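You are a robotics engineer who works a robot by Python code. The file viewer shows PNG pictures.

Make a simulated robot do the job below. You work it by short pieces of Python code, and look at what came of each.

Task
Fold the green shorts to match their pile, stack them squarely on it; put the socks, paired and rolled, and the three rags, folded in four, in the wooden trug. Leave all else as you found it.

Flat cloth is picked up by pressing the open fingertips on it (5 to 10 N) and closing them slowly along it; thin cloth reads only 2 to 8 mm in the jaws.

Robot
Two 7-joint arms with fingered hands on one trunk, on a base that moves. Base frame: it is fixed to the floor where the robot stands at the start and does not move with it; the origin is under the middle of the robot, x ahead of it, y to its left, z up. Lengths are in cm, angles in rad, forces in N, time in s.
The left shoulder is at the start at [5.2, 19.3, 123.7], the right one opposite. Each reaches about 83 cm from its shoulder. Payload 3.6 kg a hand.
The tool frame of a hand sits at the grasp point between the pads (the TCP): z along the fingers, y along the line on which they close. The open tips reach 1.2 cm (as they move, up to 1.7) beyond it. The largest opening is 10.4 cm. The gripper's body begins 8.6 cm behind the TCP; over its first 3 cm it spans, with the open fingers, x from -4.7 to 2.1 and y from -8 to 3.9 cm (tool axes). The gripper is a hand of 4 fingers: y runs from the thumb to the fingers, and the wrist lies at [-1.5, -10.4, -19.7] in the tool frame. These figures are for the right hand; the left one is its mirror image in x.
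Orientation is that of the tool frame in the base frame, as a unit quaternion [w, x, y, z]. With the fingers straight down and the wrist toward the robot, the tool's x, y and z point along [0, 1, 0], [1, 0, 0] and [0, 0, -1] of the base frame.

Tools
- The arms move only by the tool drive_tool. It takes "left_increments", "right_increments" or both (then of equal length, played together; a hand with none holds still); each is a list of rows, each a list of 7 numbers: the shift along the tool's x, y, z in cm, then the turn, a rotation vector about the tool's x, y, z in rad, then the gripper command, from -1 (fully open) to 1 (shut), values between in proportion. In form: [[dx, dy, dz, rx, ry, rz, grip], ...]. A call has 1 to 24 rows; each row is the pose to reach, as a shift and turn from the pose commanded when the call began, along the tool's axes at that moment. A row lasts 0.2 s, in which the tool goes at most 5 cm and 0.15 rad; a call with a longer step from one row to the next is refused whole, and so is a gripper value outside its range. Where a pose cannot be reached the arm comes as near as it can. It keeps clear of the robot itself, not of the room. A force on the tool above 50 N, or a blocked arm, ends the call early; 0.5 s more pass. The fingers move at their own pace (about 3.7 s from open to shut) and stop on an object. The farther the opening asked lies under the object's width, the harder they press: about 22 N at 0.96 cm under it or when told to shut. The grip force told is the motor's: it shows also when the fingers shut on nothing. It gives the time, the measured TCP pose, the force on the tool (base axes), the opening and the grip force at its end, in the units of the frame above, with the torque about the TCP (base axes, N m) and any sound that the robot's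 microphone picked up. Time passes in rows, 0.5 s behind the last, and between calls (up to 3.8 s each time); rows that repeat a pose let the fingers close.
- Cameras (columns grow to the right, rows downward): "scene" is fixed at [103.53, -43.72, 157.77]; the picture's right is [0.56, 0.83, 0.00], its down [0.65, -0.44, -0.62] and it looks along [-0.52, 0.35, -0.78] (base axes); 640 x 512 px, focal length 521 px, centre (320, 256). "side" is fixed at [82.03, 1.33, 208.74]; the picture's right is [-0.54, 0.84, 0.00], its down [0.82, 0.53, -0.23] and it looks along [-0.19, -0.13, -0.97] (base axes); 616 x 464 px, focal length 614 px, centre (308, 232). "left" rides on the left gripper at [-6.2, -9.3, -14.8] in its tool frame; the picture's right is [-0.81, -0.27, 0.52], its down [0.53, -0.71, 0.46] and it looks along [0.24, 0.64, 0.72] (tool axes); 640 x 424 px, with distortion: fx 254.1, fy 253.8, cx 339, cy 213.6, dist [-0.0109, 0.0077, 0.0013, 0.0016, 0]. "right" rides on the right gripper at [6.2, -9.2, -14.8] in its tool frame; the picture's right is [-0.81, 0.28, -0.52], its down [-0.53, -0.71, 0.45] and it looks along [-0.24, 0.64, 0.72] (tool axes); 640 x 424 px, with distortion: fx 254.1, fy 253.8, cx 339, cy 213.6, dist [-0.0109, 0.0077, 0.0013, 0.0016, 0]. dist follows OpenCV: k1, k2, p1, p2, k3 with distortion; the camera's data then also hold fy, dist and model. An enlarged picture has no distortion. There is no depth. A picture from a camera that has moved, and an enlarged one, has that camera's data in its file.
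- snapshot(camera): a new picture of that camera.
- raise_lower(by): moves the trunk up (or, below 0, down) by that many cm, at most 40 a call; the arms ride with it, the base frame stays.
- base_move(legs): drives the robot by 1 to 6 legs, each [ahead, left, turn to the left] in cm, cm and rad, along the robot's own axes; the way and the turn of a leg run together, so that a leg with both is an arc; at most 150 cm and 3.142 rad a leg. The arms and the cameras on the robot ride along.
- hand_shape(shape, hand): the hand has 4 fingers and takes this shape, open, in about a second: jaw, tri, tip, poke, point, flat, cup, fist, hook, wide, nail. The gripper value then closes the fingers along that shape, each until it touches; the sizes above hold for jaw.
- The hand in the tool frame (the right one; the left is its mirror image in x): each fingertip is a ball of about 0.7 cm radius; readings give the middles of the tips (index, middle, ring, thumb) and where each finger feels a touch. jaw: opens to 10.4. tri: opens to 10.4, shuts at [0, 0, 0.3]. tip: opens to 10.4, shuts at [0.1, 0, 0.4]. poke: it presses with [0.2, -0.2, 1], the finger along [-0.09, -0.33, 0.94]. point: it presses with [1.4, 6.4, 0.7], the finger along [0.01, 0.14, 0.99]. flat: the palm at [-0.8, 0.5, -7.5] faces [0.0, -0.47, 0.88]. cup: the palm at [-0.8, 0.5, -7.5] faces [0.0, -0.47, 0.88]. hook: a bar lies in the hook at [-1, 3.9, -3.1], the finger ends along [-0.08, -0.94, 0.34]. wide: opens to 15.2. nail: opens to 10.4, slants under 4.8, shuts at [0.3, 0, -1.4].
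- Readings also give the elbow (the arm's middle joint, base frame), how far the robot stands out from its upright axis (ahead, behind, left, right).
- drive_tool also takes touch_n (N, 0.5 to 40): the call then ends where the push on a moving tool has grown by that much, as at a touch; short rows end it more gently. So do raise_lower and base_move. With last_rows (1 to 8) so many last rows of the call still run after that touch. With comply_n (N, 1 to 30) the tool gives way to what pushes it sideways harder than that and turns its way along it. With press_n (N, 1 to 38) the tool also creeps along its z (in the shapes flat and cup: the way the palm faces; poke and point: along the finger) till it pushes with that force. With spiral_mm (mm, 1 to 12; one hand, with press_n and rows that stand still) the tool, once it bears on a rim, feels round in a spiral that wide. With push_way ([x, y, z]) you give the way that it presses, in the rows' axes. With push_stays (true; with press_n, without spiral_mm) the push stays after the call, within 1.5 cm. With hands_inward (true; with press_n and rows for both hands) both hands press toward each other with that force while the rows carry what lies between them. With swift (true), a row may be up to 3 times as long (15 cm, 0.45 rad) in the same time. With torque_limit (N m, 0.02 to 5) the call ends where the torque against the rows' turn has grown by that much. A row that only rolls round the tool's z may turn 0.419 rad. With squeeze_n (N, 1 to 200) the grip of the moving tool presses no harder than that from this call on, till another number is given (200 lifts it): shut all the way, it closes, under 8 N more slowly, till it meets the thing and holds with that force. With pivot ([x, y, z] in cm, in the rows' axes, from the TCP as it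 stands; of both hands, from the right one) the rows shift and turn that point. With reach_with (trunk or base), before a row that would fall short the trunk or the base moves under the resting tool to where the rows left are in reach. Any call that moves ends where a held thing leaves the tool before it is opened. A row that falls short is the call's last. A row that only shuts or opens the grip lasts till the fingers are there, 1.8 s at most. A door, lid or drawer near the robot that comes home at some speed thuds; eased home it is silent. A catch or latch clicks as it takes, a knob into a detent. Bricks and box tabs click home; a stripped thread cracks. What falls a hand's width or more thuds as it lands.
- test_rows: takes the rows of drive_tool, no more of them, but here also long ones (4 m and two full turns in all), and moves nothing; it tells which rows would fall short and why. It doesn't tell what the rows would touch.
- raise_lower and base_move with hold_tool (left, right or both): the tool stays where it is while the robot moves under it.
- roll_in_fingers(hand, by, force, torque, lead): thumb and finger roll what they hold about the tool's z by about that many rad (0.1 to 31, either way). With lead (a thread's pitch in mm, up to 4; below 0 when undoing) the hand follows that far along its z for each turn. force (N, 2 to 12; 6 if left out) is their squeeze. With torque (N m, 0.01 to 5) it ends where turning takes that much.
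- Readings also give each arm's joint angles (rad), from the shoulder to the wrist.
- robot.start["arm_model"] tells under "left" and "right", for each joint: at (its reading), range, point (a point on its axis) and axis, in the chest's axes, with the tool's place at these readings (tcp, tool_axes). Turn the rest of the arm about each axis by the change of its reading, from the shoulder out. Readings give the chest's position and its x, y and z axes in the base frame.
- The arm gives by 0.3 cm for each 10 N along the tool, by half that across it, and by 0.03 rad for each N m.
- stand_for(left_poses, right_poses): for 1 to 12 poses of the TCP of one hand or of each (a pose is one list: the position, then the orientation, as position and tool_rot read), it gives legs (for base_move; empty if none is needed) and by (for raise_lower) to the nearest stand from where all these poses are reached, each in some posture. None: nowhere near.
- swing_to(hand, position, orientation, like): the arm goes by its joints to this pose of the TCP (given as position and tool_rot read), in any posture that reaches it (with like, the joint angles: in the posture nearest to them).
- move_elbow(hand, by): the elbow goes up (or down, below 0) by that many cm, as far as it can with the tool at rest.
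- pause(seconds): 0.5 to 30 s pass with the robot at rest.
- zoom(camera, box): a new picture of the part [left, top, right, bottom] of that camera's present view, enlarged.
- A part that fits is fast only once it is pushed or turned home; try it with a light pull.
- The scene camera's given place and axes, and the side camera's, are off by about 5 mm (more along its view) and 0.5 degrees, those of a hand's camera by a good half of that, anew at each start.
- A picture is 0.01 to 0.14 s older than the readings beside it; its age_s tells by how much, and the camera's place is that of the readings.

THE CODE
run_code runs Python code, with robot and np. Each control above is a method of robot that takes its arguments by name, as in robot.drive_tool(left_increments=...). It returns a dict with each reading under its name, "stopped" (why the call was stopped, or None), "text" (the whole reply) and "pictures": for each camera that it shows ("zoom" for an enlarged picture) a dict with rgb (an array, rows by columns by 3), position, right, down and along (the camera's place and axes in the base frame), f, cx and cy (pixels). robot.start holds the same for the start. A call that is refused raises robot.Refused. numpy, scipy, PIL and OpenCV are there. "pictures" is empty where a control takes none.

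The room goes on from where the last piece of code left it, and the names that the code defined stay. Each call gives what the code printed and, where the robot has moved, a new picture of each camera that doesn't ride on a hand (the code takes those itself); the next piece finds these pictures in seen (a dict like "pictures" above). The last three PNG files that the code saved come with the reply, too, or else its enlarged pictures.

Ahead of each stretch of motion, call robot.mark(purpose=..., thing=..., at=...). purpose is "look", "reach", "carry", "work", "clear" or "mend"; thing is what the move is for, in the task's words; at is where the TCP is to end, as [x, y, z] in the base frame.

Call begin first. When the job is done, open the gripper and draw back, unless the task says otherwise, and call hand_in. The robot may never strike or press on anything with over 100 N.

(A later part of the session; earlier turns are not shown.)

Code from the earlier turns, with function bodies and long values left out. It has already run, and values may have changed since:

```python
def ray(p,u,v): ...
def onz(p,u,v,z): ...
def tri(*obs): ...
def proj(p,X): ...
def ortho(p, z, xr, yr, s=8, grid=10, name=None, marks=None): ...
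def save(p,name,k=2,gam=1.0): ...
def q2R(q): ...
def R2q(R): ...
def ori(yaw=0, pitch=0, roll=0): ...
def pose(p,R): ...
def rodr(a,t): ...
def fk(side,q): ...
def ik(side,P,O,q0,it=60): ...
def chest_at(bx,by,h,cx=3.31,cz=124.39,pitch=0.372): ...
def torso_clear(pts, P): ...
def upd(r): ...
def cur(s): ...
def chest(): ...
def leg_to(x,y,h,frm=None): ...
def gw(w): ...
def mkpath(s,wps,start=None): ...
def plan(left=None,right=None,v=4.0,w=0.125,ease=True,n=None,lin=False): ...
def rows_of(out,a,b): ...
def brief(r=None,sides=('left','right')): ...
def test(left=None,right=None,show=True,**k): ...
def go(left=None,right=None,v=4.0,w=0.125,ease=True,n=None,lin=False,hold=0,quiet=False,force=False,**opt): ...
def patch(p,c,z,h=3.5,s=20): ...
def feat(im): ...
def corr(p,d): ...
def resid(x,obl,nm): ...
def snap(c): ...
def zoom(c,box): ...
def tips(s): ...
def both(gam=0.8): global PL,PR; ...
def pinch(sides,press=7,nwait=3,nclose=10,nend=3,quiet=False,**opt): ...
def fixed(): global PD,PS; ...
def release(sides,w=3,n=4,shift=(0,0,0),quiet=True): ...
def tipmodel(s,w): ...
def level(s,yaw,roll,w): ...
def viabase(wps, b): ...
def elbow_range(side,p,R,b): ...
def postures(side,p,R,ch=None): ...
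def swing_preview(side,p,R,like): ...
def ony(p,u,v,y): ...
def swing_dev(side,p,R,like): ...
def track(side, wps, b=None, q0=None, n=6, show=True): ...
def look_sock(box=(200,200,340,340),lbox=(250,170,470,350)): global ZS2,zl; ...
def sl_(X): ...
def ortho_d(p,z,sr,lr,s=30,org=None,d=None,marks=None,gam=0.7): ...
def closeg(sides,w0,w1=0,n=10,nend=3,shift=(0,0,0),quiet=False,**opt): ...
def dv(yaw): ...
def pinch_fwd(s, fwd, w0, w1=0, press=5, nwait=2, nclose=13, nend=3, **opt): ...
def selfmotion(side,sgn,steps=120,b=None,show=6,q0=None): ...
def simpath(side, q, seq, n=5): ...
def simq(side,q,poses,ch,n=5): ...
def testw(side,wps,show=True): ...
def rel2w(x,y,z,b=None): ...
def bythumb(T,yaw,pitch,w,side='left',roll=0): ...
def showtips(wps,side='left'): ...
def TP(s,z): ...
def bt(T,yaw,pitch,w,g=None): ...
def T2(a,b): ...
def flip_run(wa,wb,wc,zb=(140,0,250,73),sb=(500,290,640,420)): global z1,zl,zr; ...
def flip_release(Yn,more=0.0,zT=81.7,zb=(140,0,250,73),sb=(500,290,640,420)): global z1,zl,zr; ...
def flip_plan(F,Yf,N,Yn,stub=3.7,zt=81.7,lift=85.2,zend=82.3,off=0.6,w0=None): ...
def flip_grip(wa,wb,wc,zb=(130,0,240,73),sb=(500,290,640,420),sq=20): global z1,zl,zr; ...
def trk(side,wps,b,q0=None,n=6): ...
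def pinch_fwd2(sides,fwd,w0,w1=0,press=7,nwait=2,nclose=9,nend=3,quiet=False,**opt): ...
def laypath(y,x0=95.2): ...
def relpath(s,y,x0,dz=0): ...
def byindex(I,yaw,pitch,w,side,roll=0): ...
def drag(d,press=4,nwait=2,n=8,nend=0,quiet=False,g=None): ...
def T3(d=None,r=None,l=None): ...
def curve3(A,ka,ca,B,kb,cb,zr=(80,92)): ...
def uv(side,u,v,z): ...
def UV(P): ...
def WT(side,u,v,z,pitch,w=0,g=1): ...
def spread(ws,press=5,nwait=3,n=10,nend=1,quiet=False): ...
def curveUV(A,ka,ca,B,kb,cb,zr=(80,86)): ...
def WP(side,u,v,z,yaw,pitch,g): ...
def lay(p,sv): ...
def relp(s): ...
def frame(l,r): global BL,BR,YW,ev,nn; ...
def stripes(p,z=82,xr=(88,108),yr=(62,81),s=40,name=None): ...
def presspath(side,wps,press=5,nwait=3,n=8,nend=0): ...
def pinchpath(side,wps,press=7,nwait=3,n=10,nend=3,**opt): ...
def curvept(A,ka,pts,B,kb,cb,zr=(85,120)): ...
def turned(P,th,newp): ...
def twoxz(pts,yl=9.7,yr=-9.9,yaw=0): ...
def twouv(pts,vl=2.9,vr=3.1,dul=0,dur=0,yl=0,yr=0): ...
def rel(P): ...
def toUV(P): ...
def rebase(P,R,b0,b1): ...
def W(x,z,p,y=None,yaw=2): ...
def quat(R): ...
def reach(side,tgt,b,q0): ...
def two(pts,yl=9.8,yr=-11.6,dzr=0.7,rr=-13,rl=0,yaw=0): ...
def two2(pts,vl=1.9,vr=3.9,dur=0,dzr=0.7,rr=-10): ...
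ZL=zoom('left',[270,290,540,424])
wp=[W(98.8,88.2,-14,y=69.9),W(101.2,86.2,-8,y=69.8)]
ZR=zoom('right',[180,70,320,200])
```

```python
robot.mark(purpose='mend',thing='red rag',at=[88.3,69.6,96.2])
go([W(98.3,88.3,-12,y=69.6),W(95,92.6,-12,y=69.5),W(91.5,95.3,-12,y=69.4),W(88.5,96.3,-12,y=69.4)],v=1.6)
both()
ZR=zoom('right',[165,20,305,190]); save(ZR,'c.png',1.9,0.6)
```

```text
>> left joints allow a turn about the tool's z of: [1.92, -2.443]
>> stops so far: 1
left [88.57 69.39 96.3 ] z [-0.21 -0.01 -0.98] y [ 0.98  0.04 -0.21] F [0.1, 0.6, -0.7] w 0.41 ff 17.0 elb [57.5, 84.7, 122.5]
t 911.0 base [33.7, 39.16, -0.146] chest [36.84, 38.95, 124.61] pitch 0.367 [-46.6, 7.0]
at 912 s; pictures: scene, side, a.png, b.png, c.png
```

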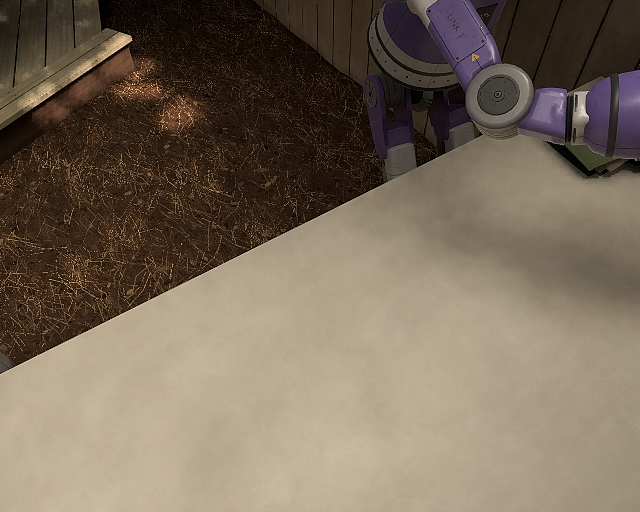

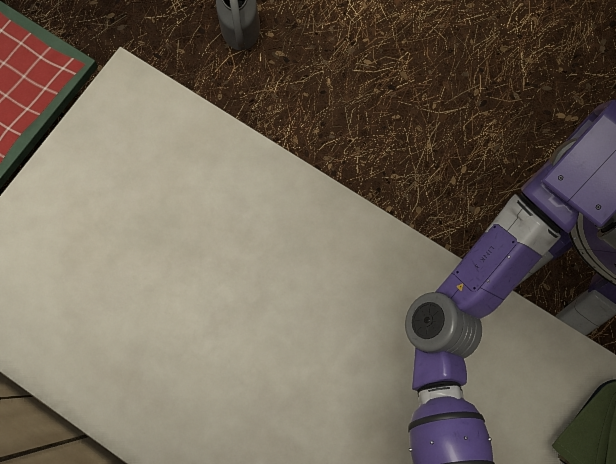

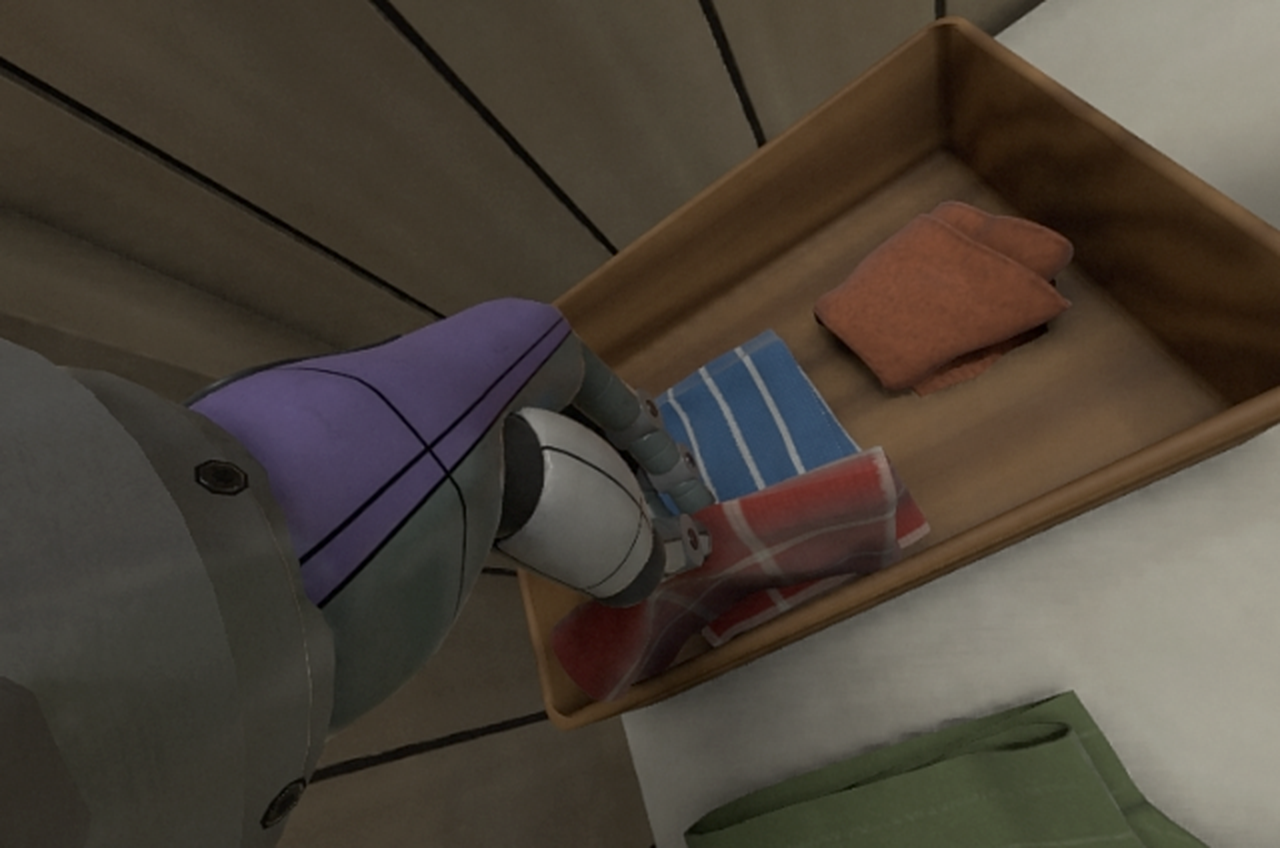

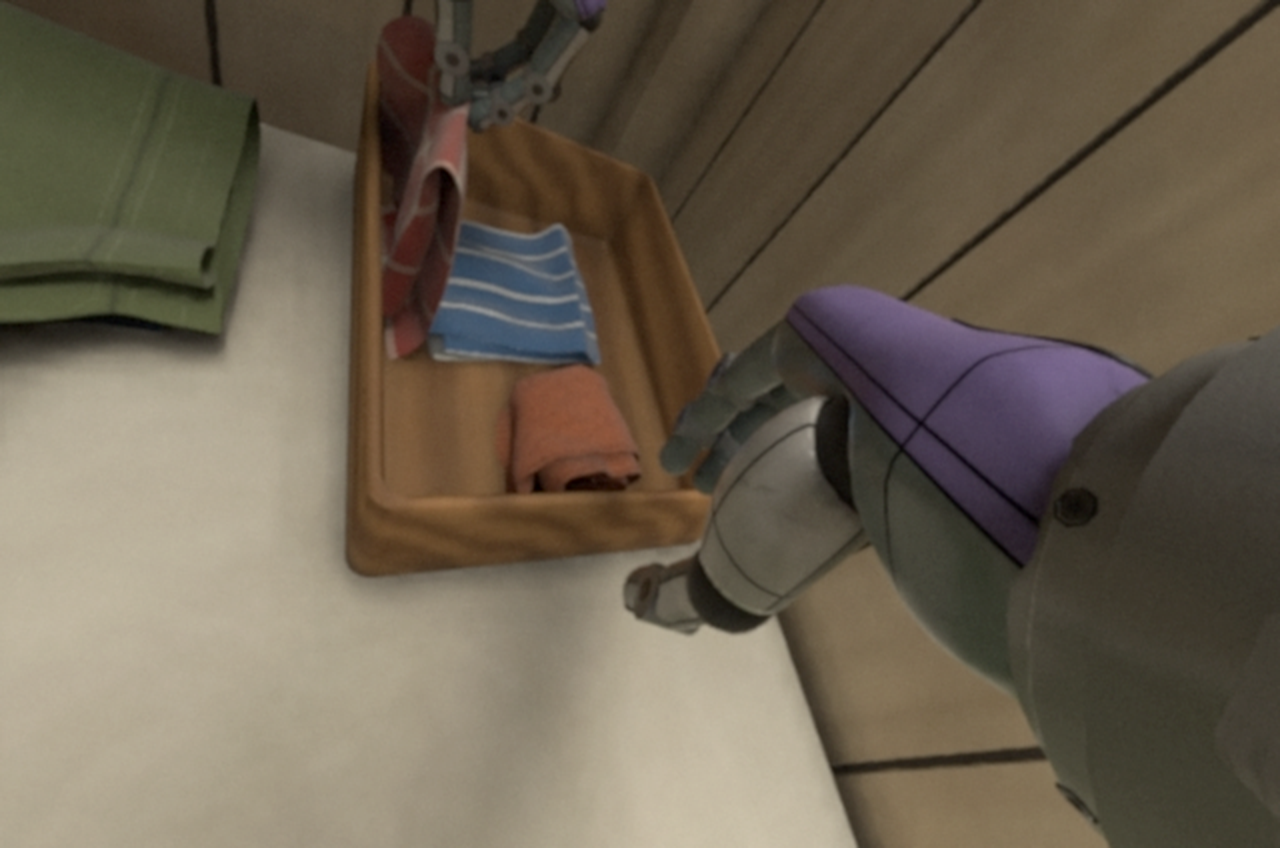

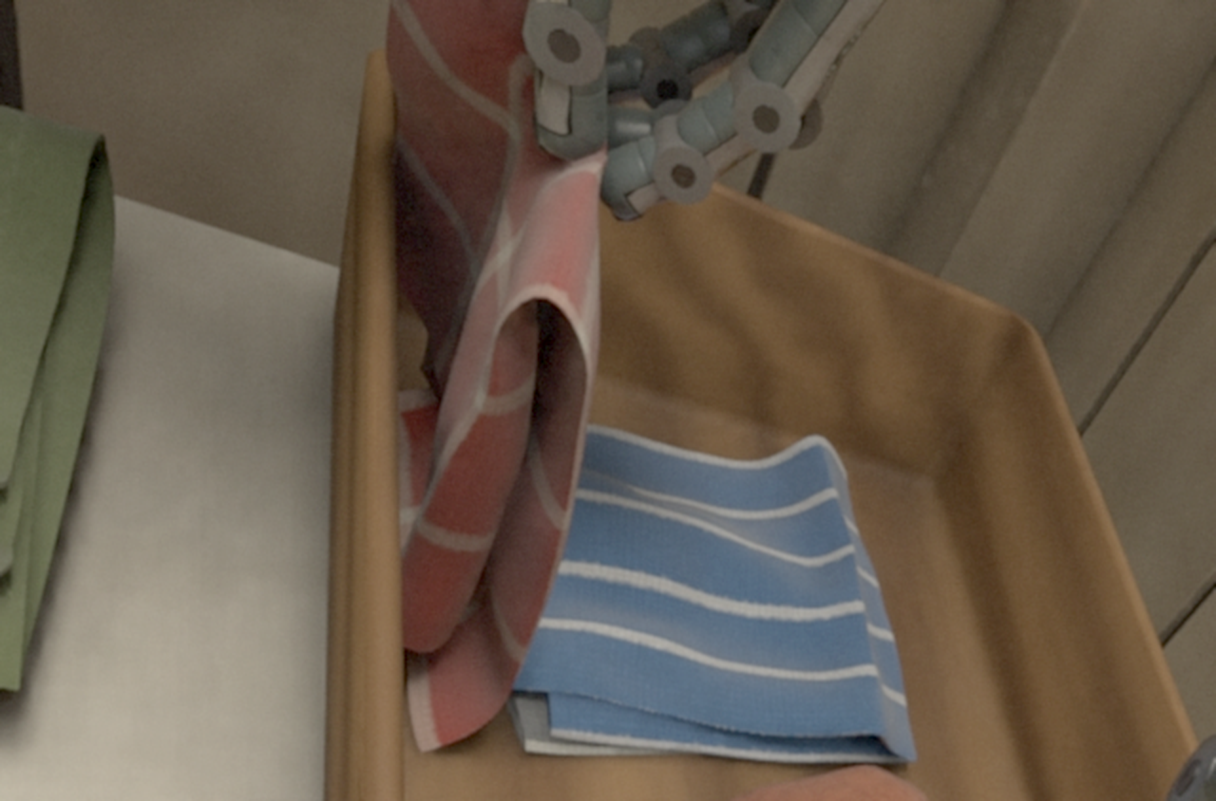

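```python
robot.mark(purpose='mend',thing='red rag',at=[96,69.6,88.2])
go([W(89.9,94.6,-14,y=69.4),W(92.7,91.5,-14,y=69.5),W(96,88.2,-10,y=69.6)],v=1.3)
both()
ZR=zoom('right',[180,70,320,200]); save(ZR,'c.png',1.9,0.6)
```

```text
>> left joints allow a turn about the tool's z of: [1.047, -1.571]
>> stops so far: 1
left [95.94 69.58 88.11] z [-0.17  0.   -0.98] y [ 0.98  0.03 -0.17] F [0.0, 0.7, -0.1] w 0.41 ff 16.9 elb [63.3, 79.7, 119.1]
t 914.1 base [33.7, 39.16, -0.146] chest [36.81, 38.96, 124.67] pitch 0.366 [-46.6, 7.0]
at 914 s; pictures: scene, side, a.png, b.png, c.png
```

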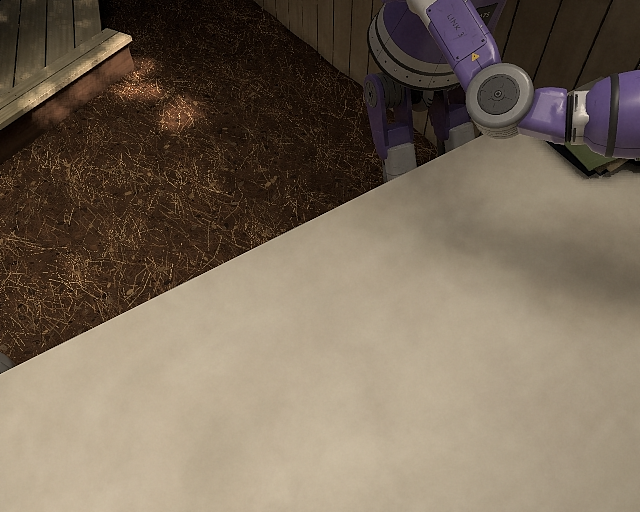

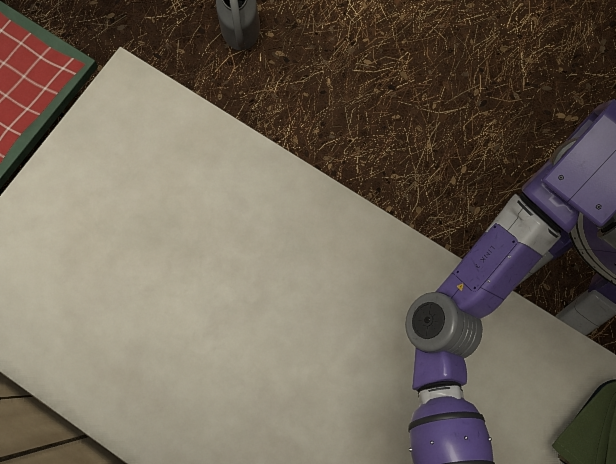

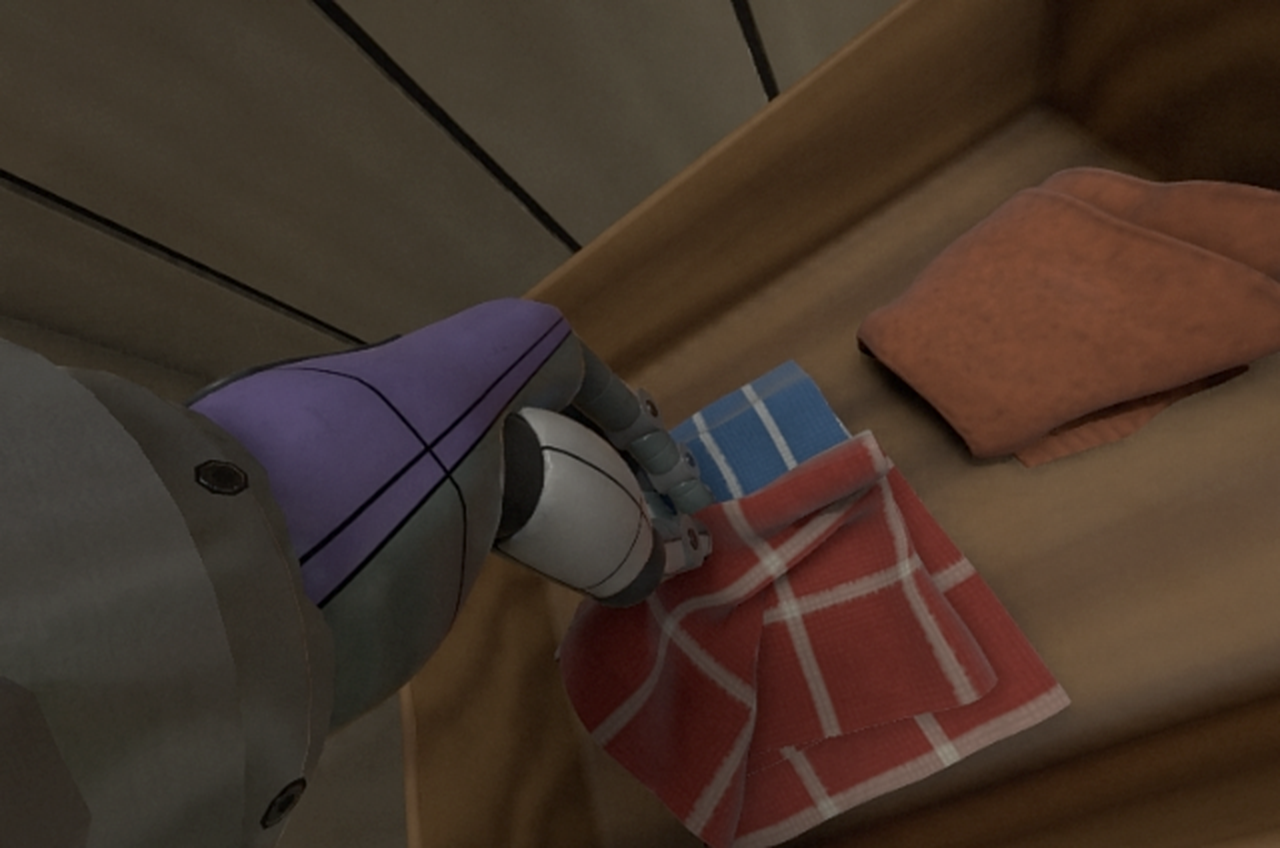

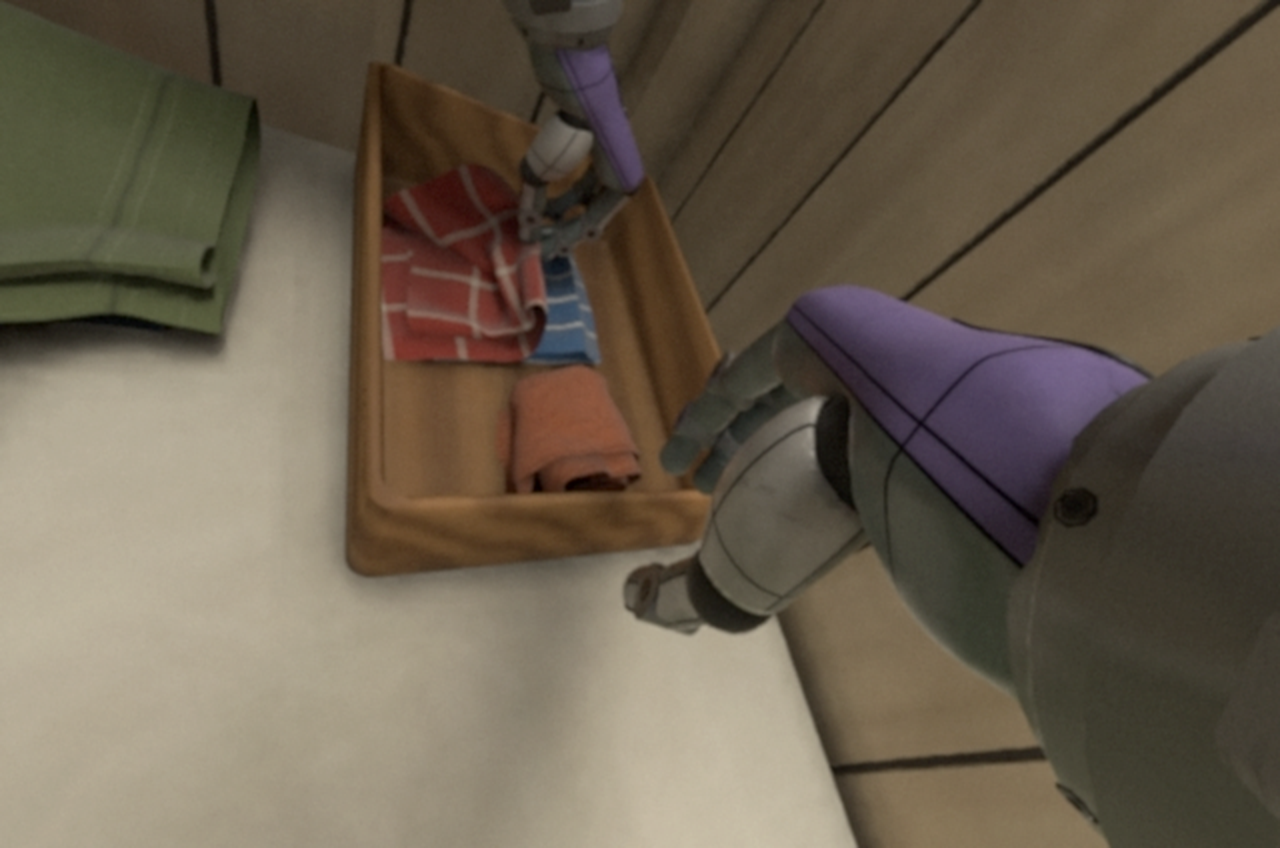

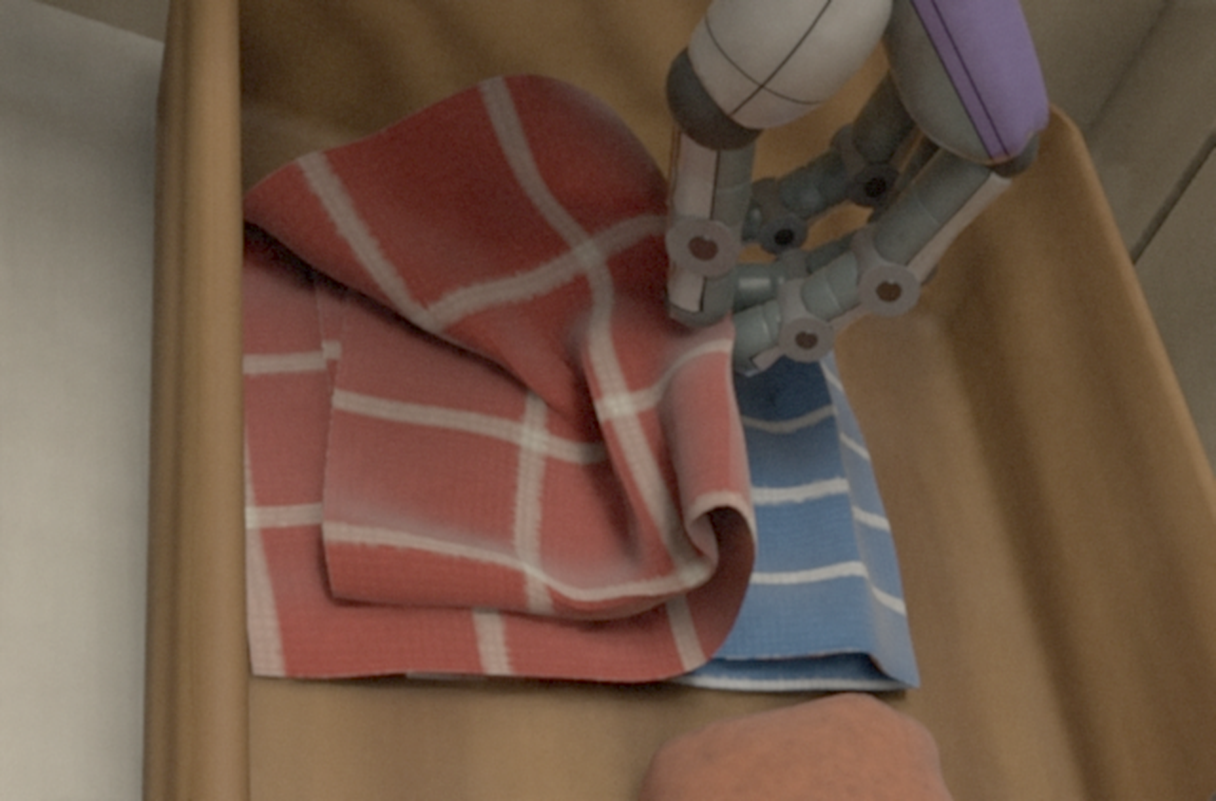

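```python
robot.mark(purpose='mend',thing='red rag',at=[80.5,69.5,105.5])
go([W(93,94,-10,y=69.5),W(89.8,101,-9,y=69.5),W(88,106.8,-8,y=69.5),W(84,107.8,-8,y=69.5),W(80.6,106.3,-9,y=69.5)],v=2.2)
both()
ZL=zoom('left',[270,220,480,380]); save(ZL,'c.png',1.8,0.6)
```

```text
>> left joints allow a turn about the tool's z of: [3.316, -2.443]
>> stops so far: 1
left [ 80.66  69.54 106.38] z [-0.15 -0.01 -0.99] y [ 0.99  0.04 -0.16] F [0.3, 0.7, -0.4] w 0.41 ff 17.3 elb [50.1, 87.9, 124.2]
t 917.5 base [33.7, 39.16, -0.146] chest [36.88, 38.95, 124.5] pitch 0.37 [-46.6, 7.0]
at 919 s; pictures: scene, side, a.png, b.png, c.png
```

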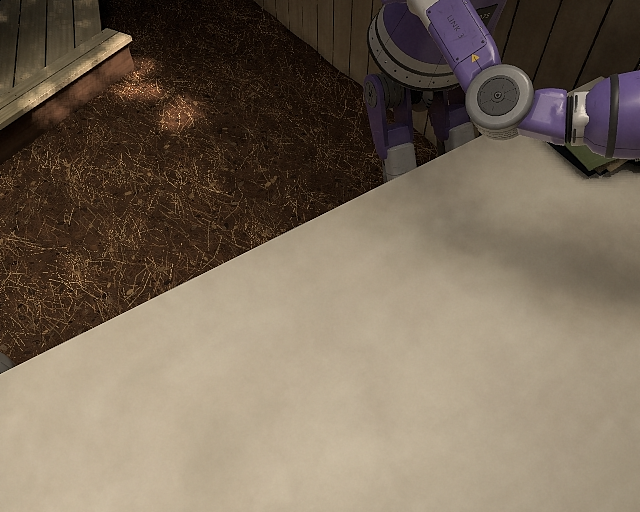

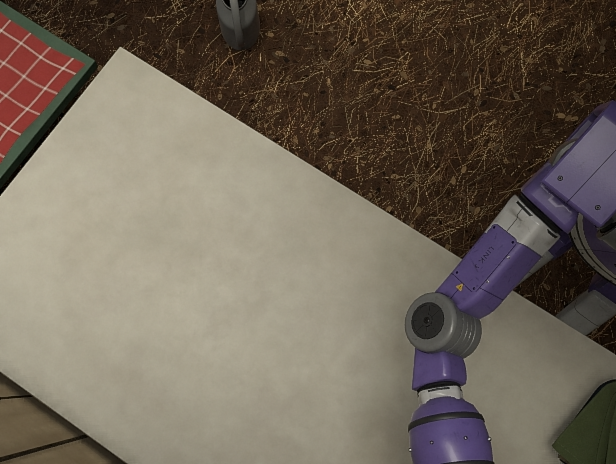

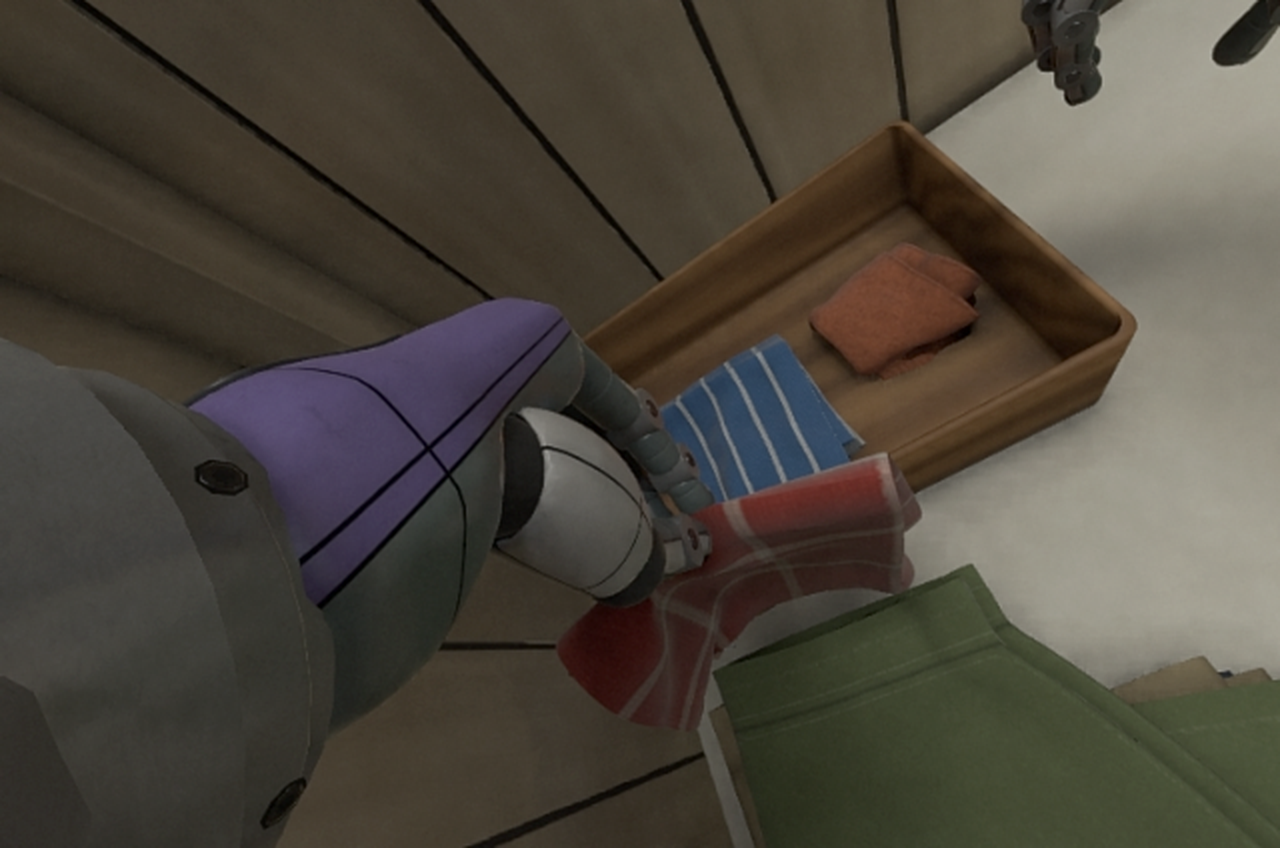

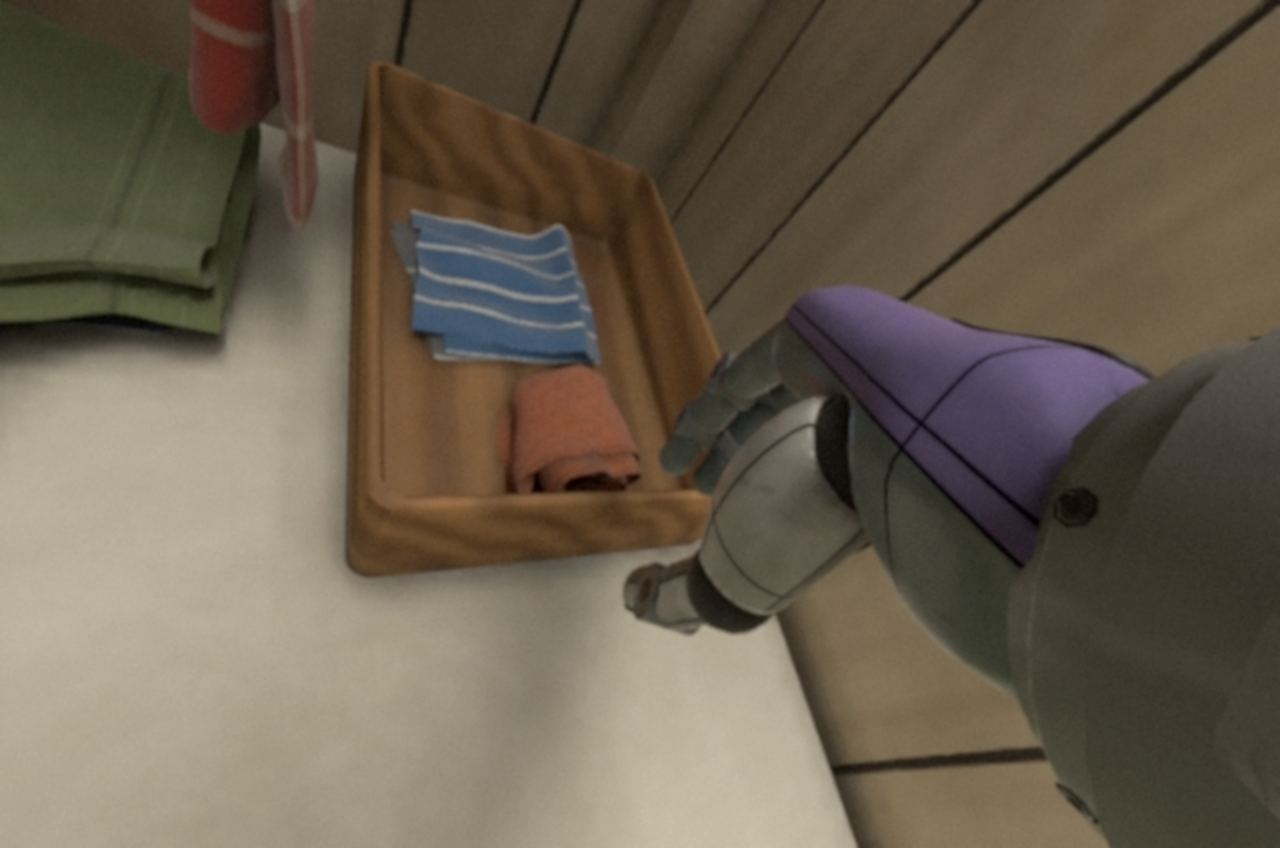

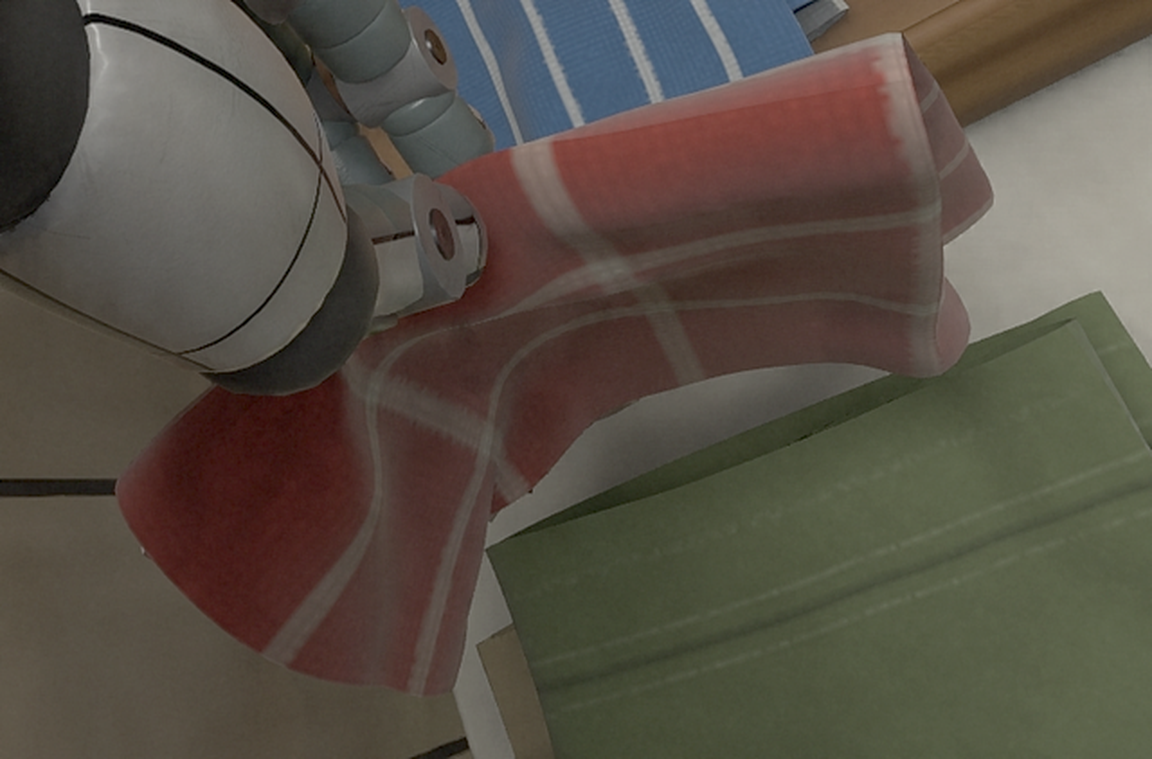

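```python
Y0=69.7
wp=[W(80.6,103.8,-10),W(82,101.5,-12),W(87.2,100.3,-16),W(92,97.4,-20),W(94.3,93.2,-20),W(95.3,89.7,-18)]
robot.mark(purpose='carry',thing='red rag',at=[95.3,69.7,89.7])
go(wp,v=2.0)
both()
ZR=zoom('right',[180,60,320,195]); save(ZR,'c.png',1.9,0.6)
ZL=zoom('left',[270,290,540,424]); save(ZL,'b.png',2,0.55)
```

```text
>> left joints allow a turn about the tool's z of: [0.873, -1.396]
>> stops so far: 1
left [95.27 69.72 89.72] z [-0.31 -0.01 -0.95] y [ 0.95  0.03 -0.31] F [-0.2, 0.5, -0.4] w 0.41 ff 17.2 elb [64.7, 78.4, 119.9]
t 922.6 base [33.7, 39.16, -0.146] chest [36.84, 38.95, 124.6] pitch 0.367 [-46.6, 7.0]
at 923 s; pictures: scene, side, a.png, c.png, b.png
```

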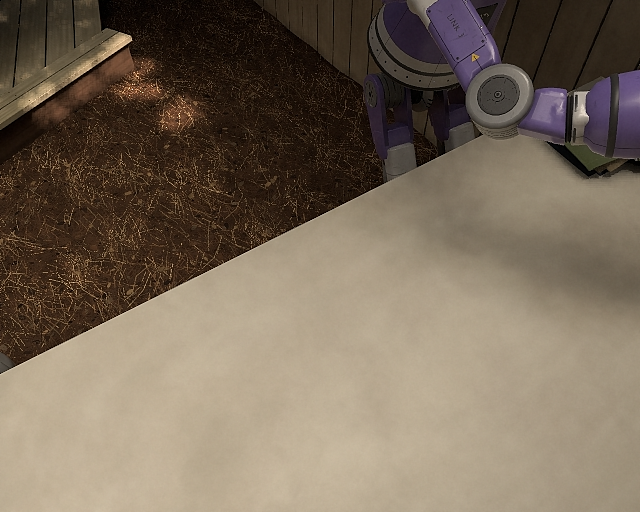

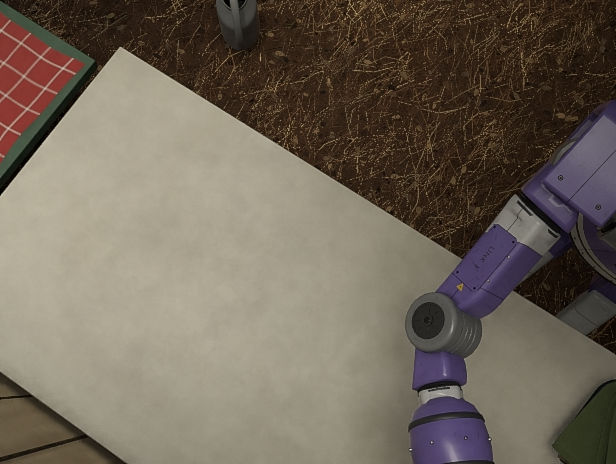

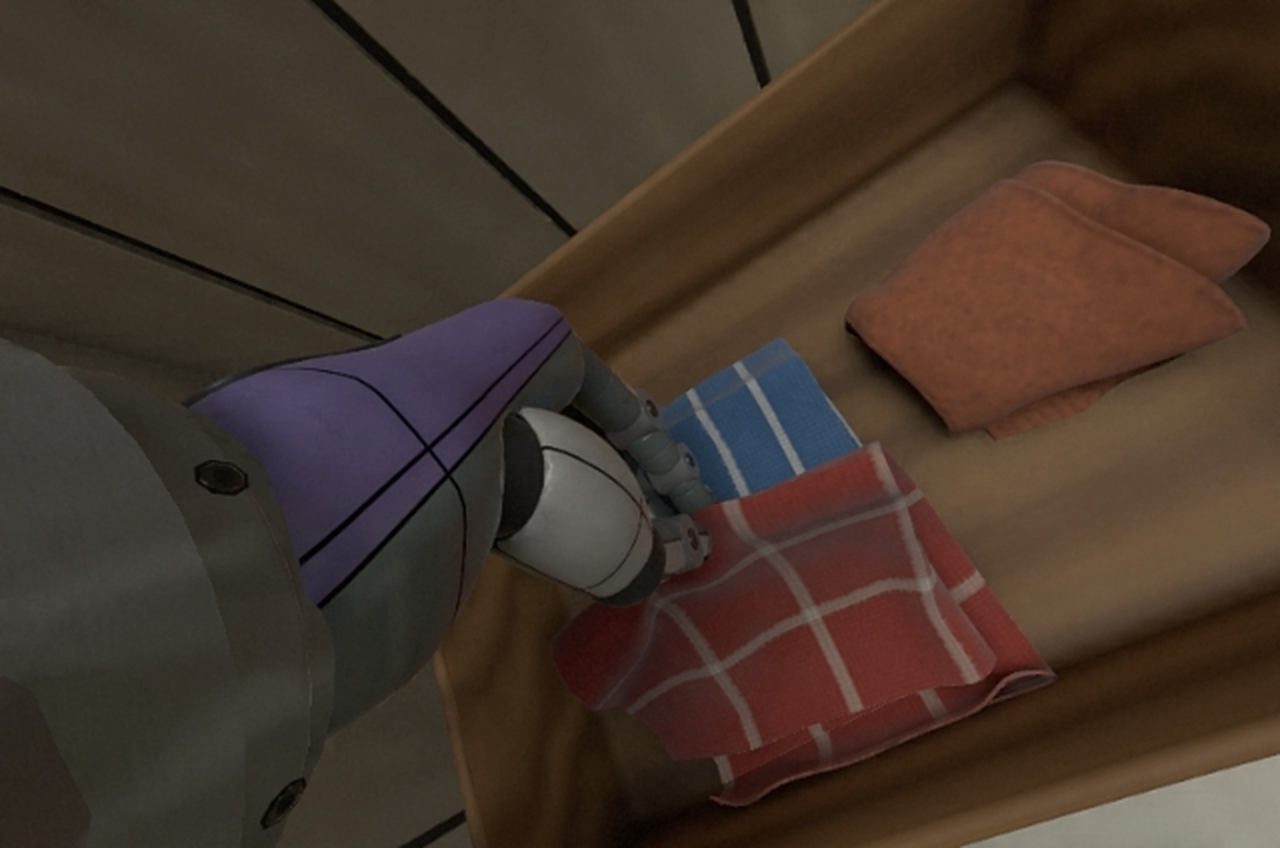

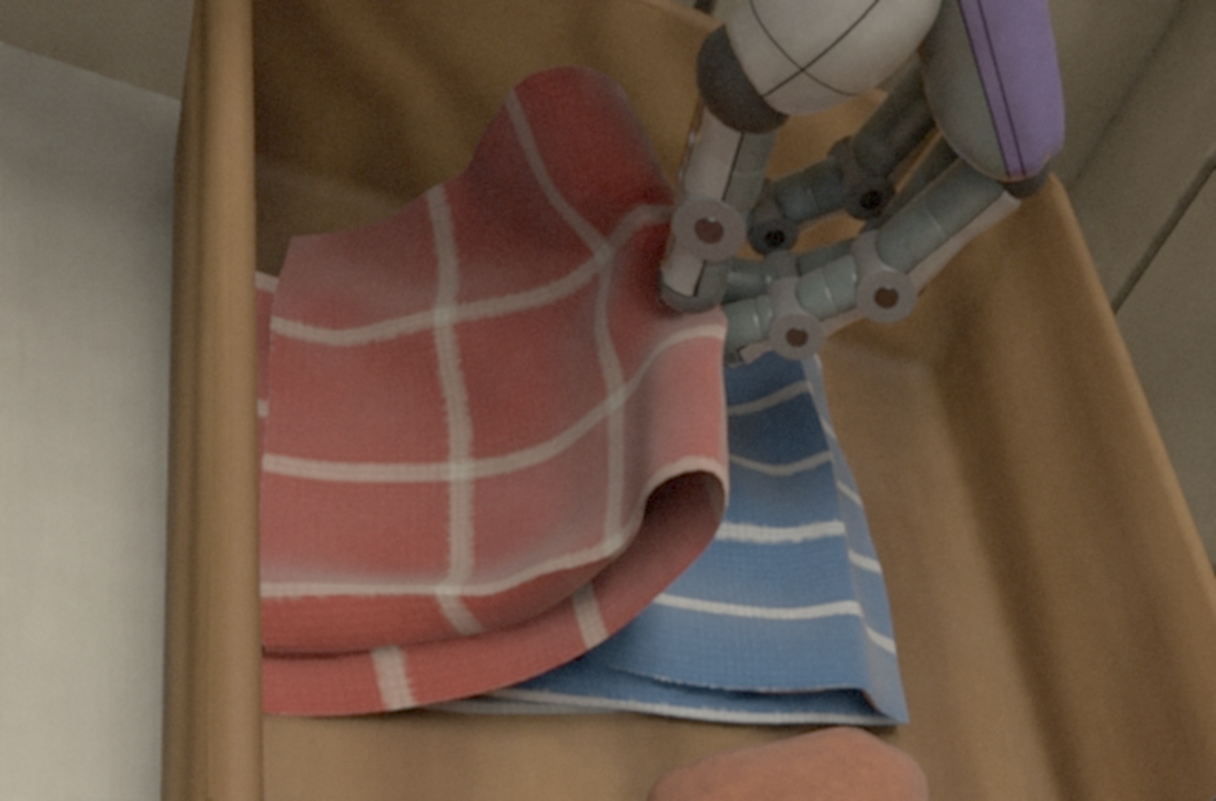

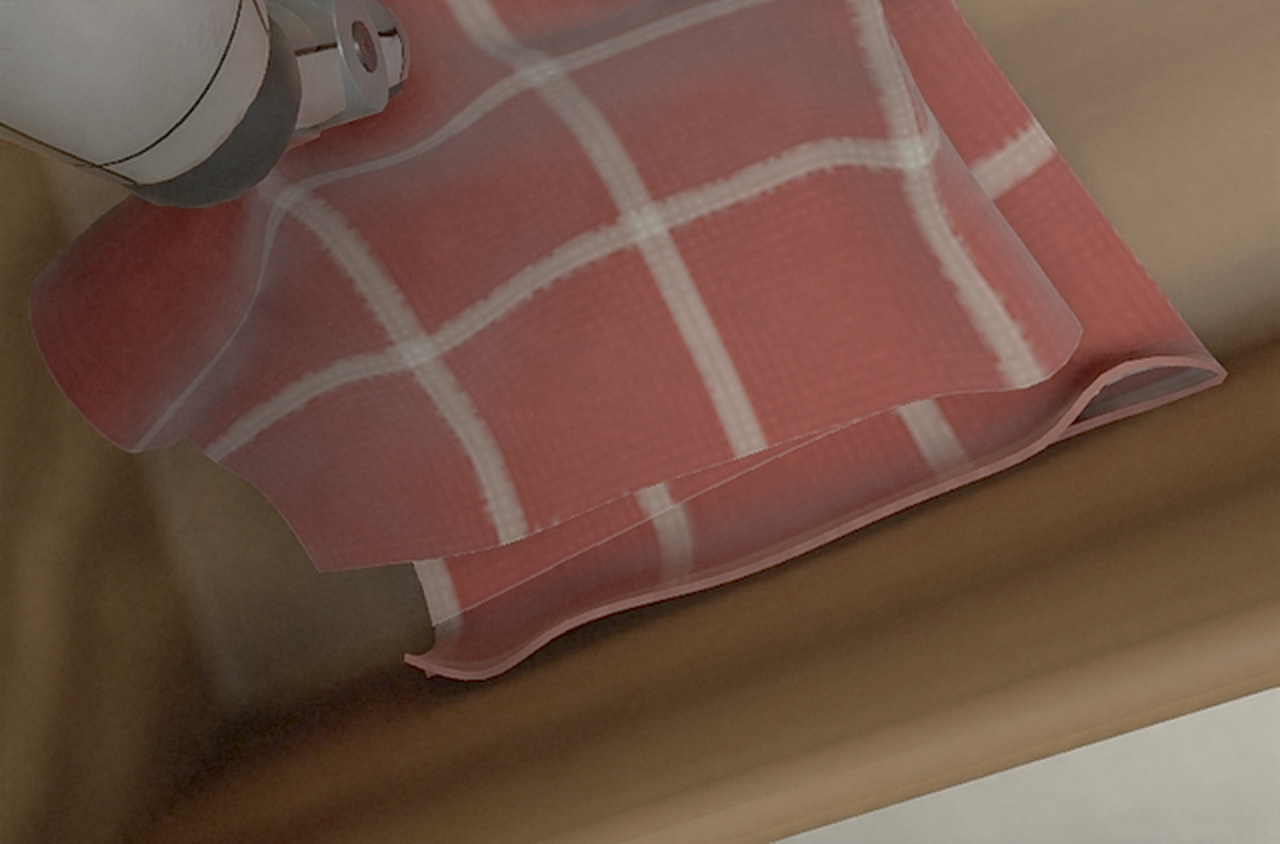

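```python
wp=[W(97.8,87.7,-14),W(99.7,85.8,-9)]
robot.mark(purpose='carry',thing='red rag',at=[99.7,69.7,85.8])
go(wp,v=1.2)
both()
ZR=zoom('right',[180,70,320,200]); save(ZR,'c.png',1.9,0.6)
```

```text
>> left joints allow a turn about the tool's z of: [0.698, -1.222]
>> stops so far: 1
left [99.65 69.67 85.9 ] z [-0.15 -0.01 -0.99] y [ 0.99  0.04 -0.15] F [-0.2, 0.6, -0.5] w 0.41 ff 17.1 elb [65.8, 76.4, 117.3]
t 924.3 base [33.7, 39.16, -0.146] chest [36.83, 38.96, 124.6] pitch 0.367 [-46.6, 7.0]
at 924 s; pictures: scene, side, a.png, b.png, c.png
```

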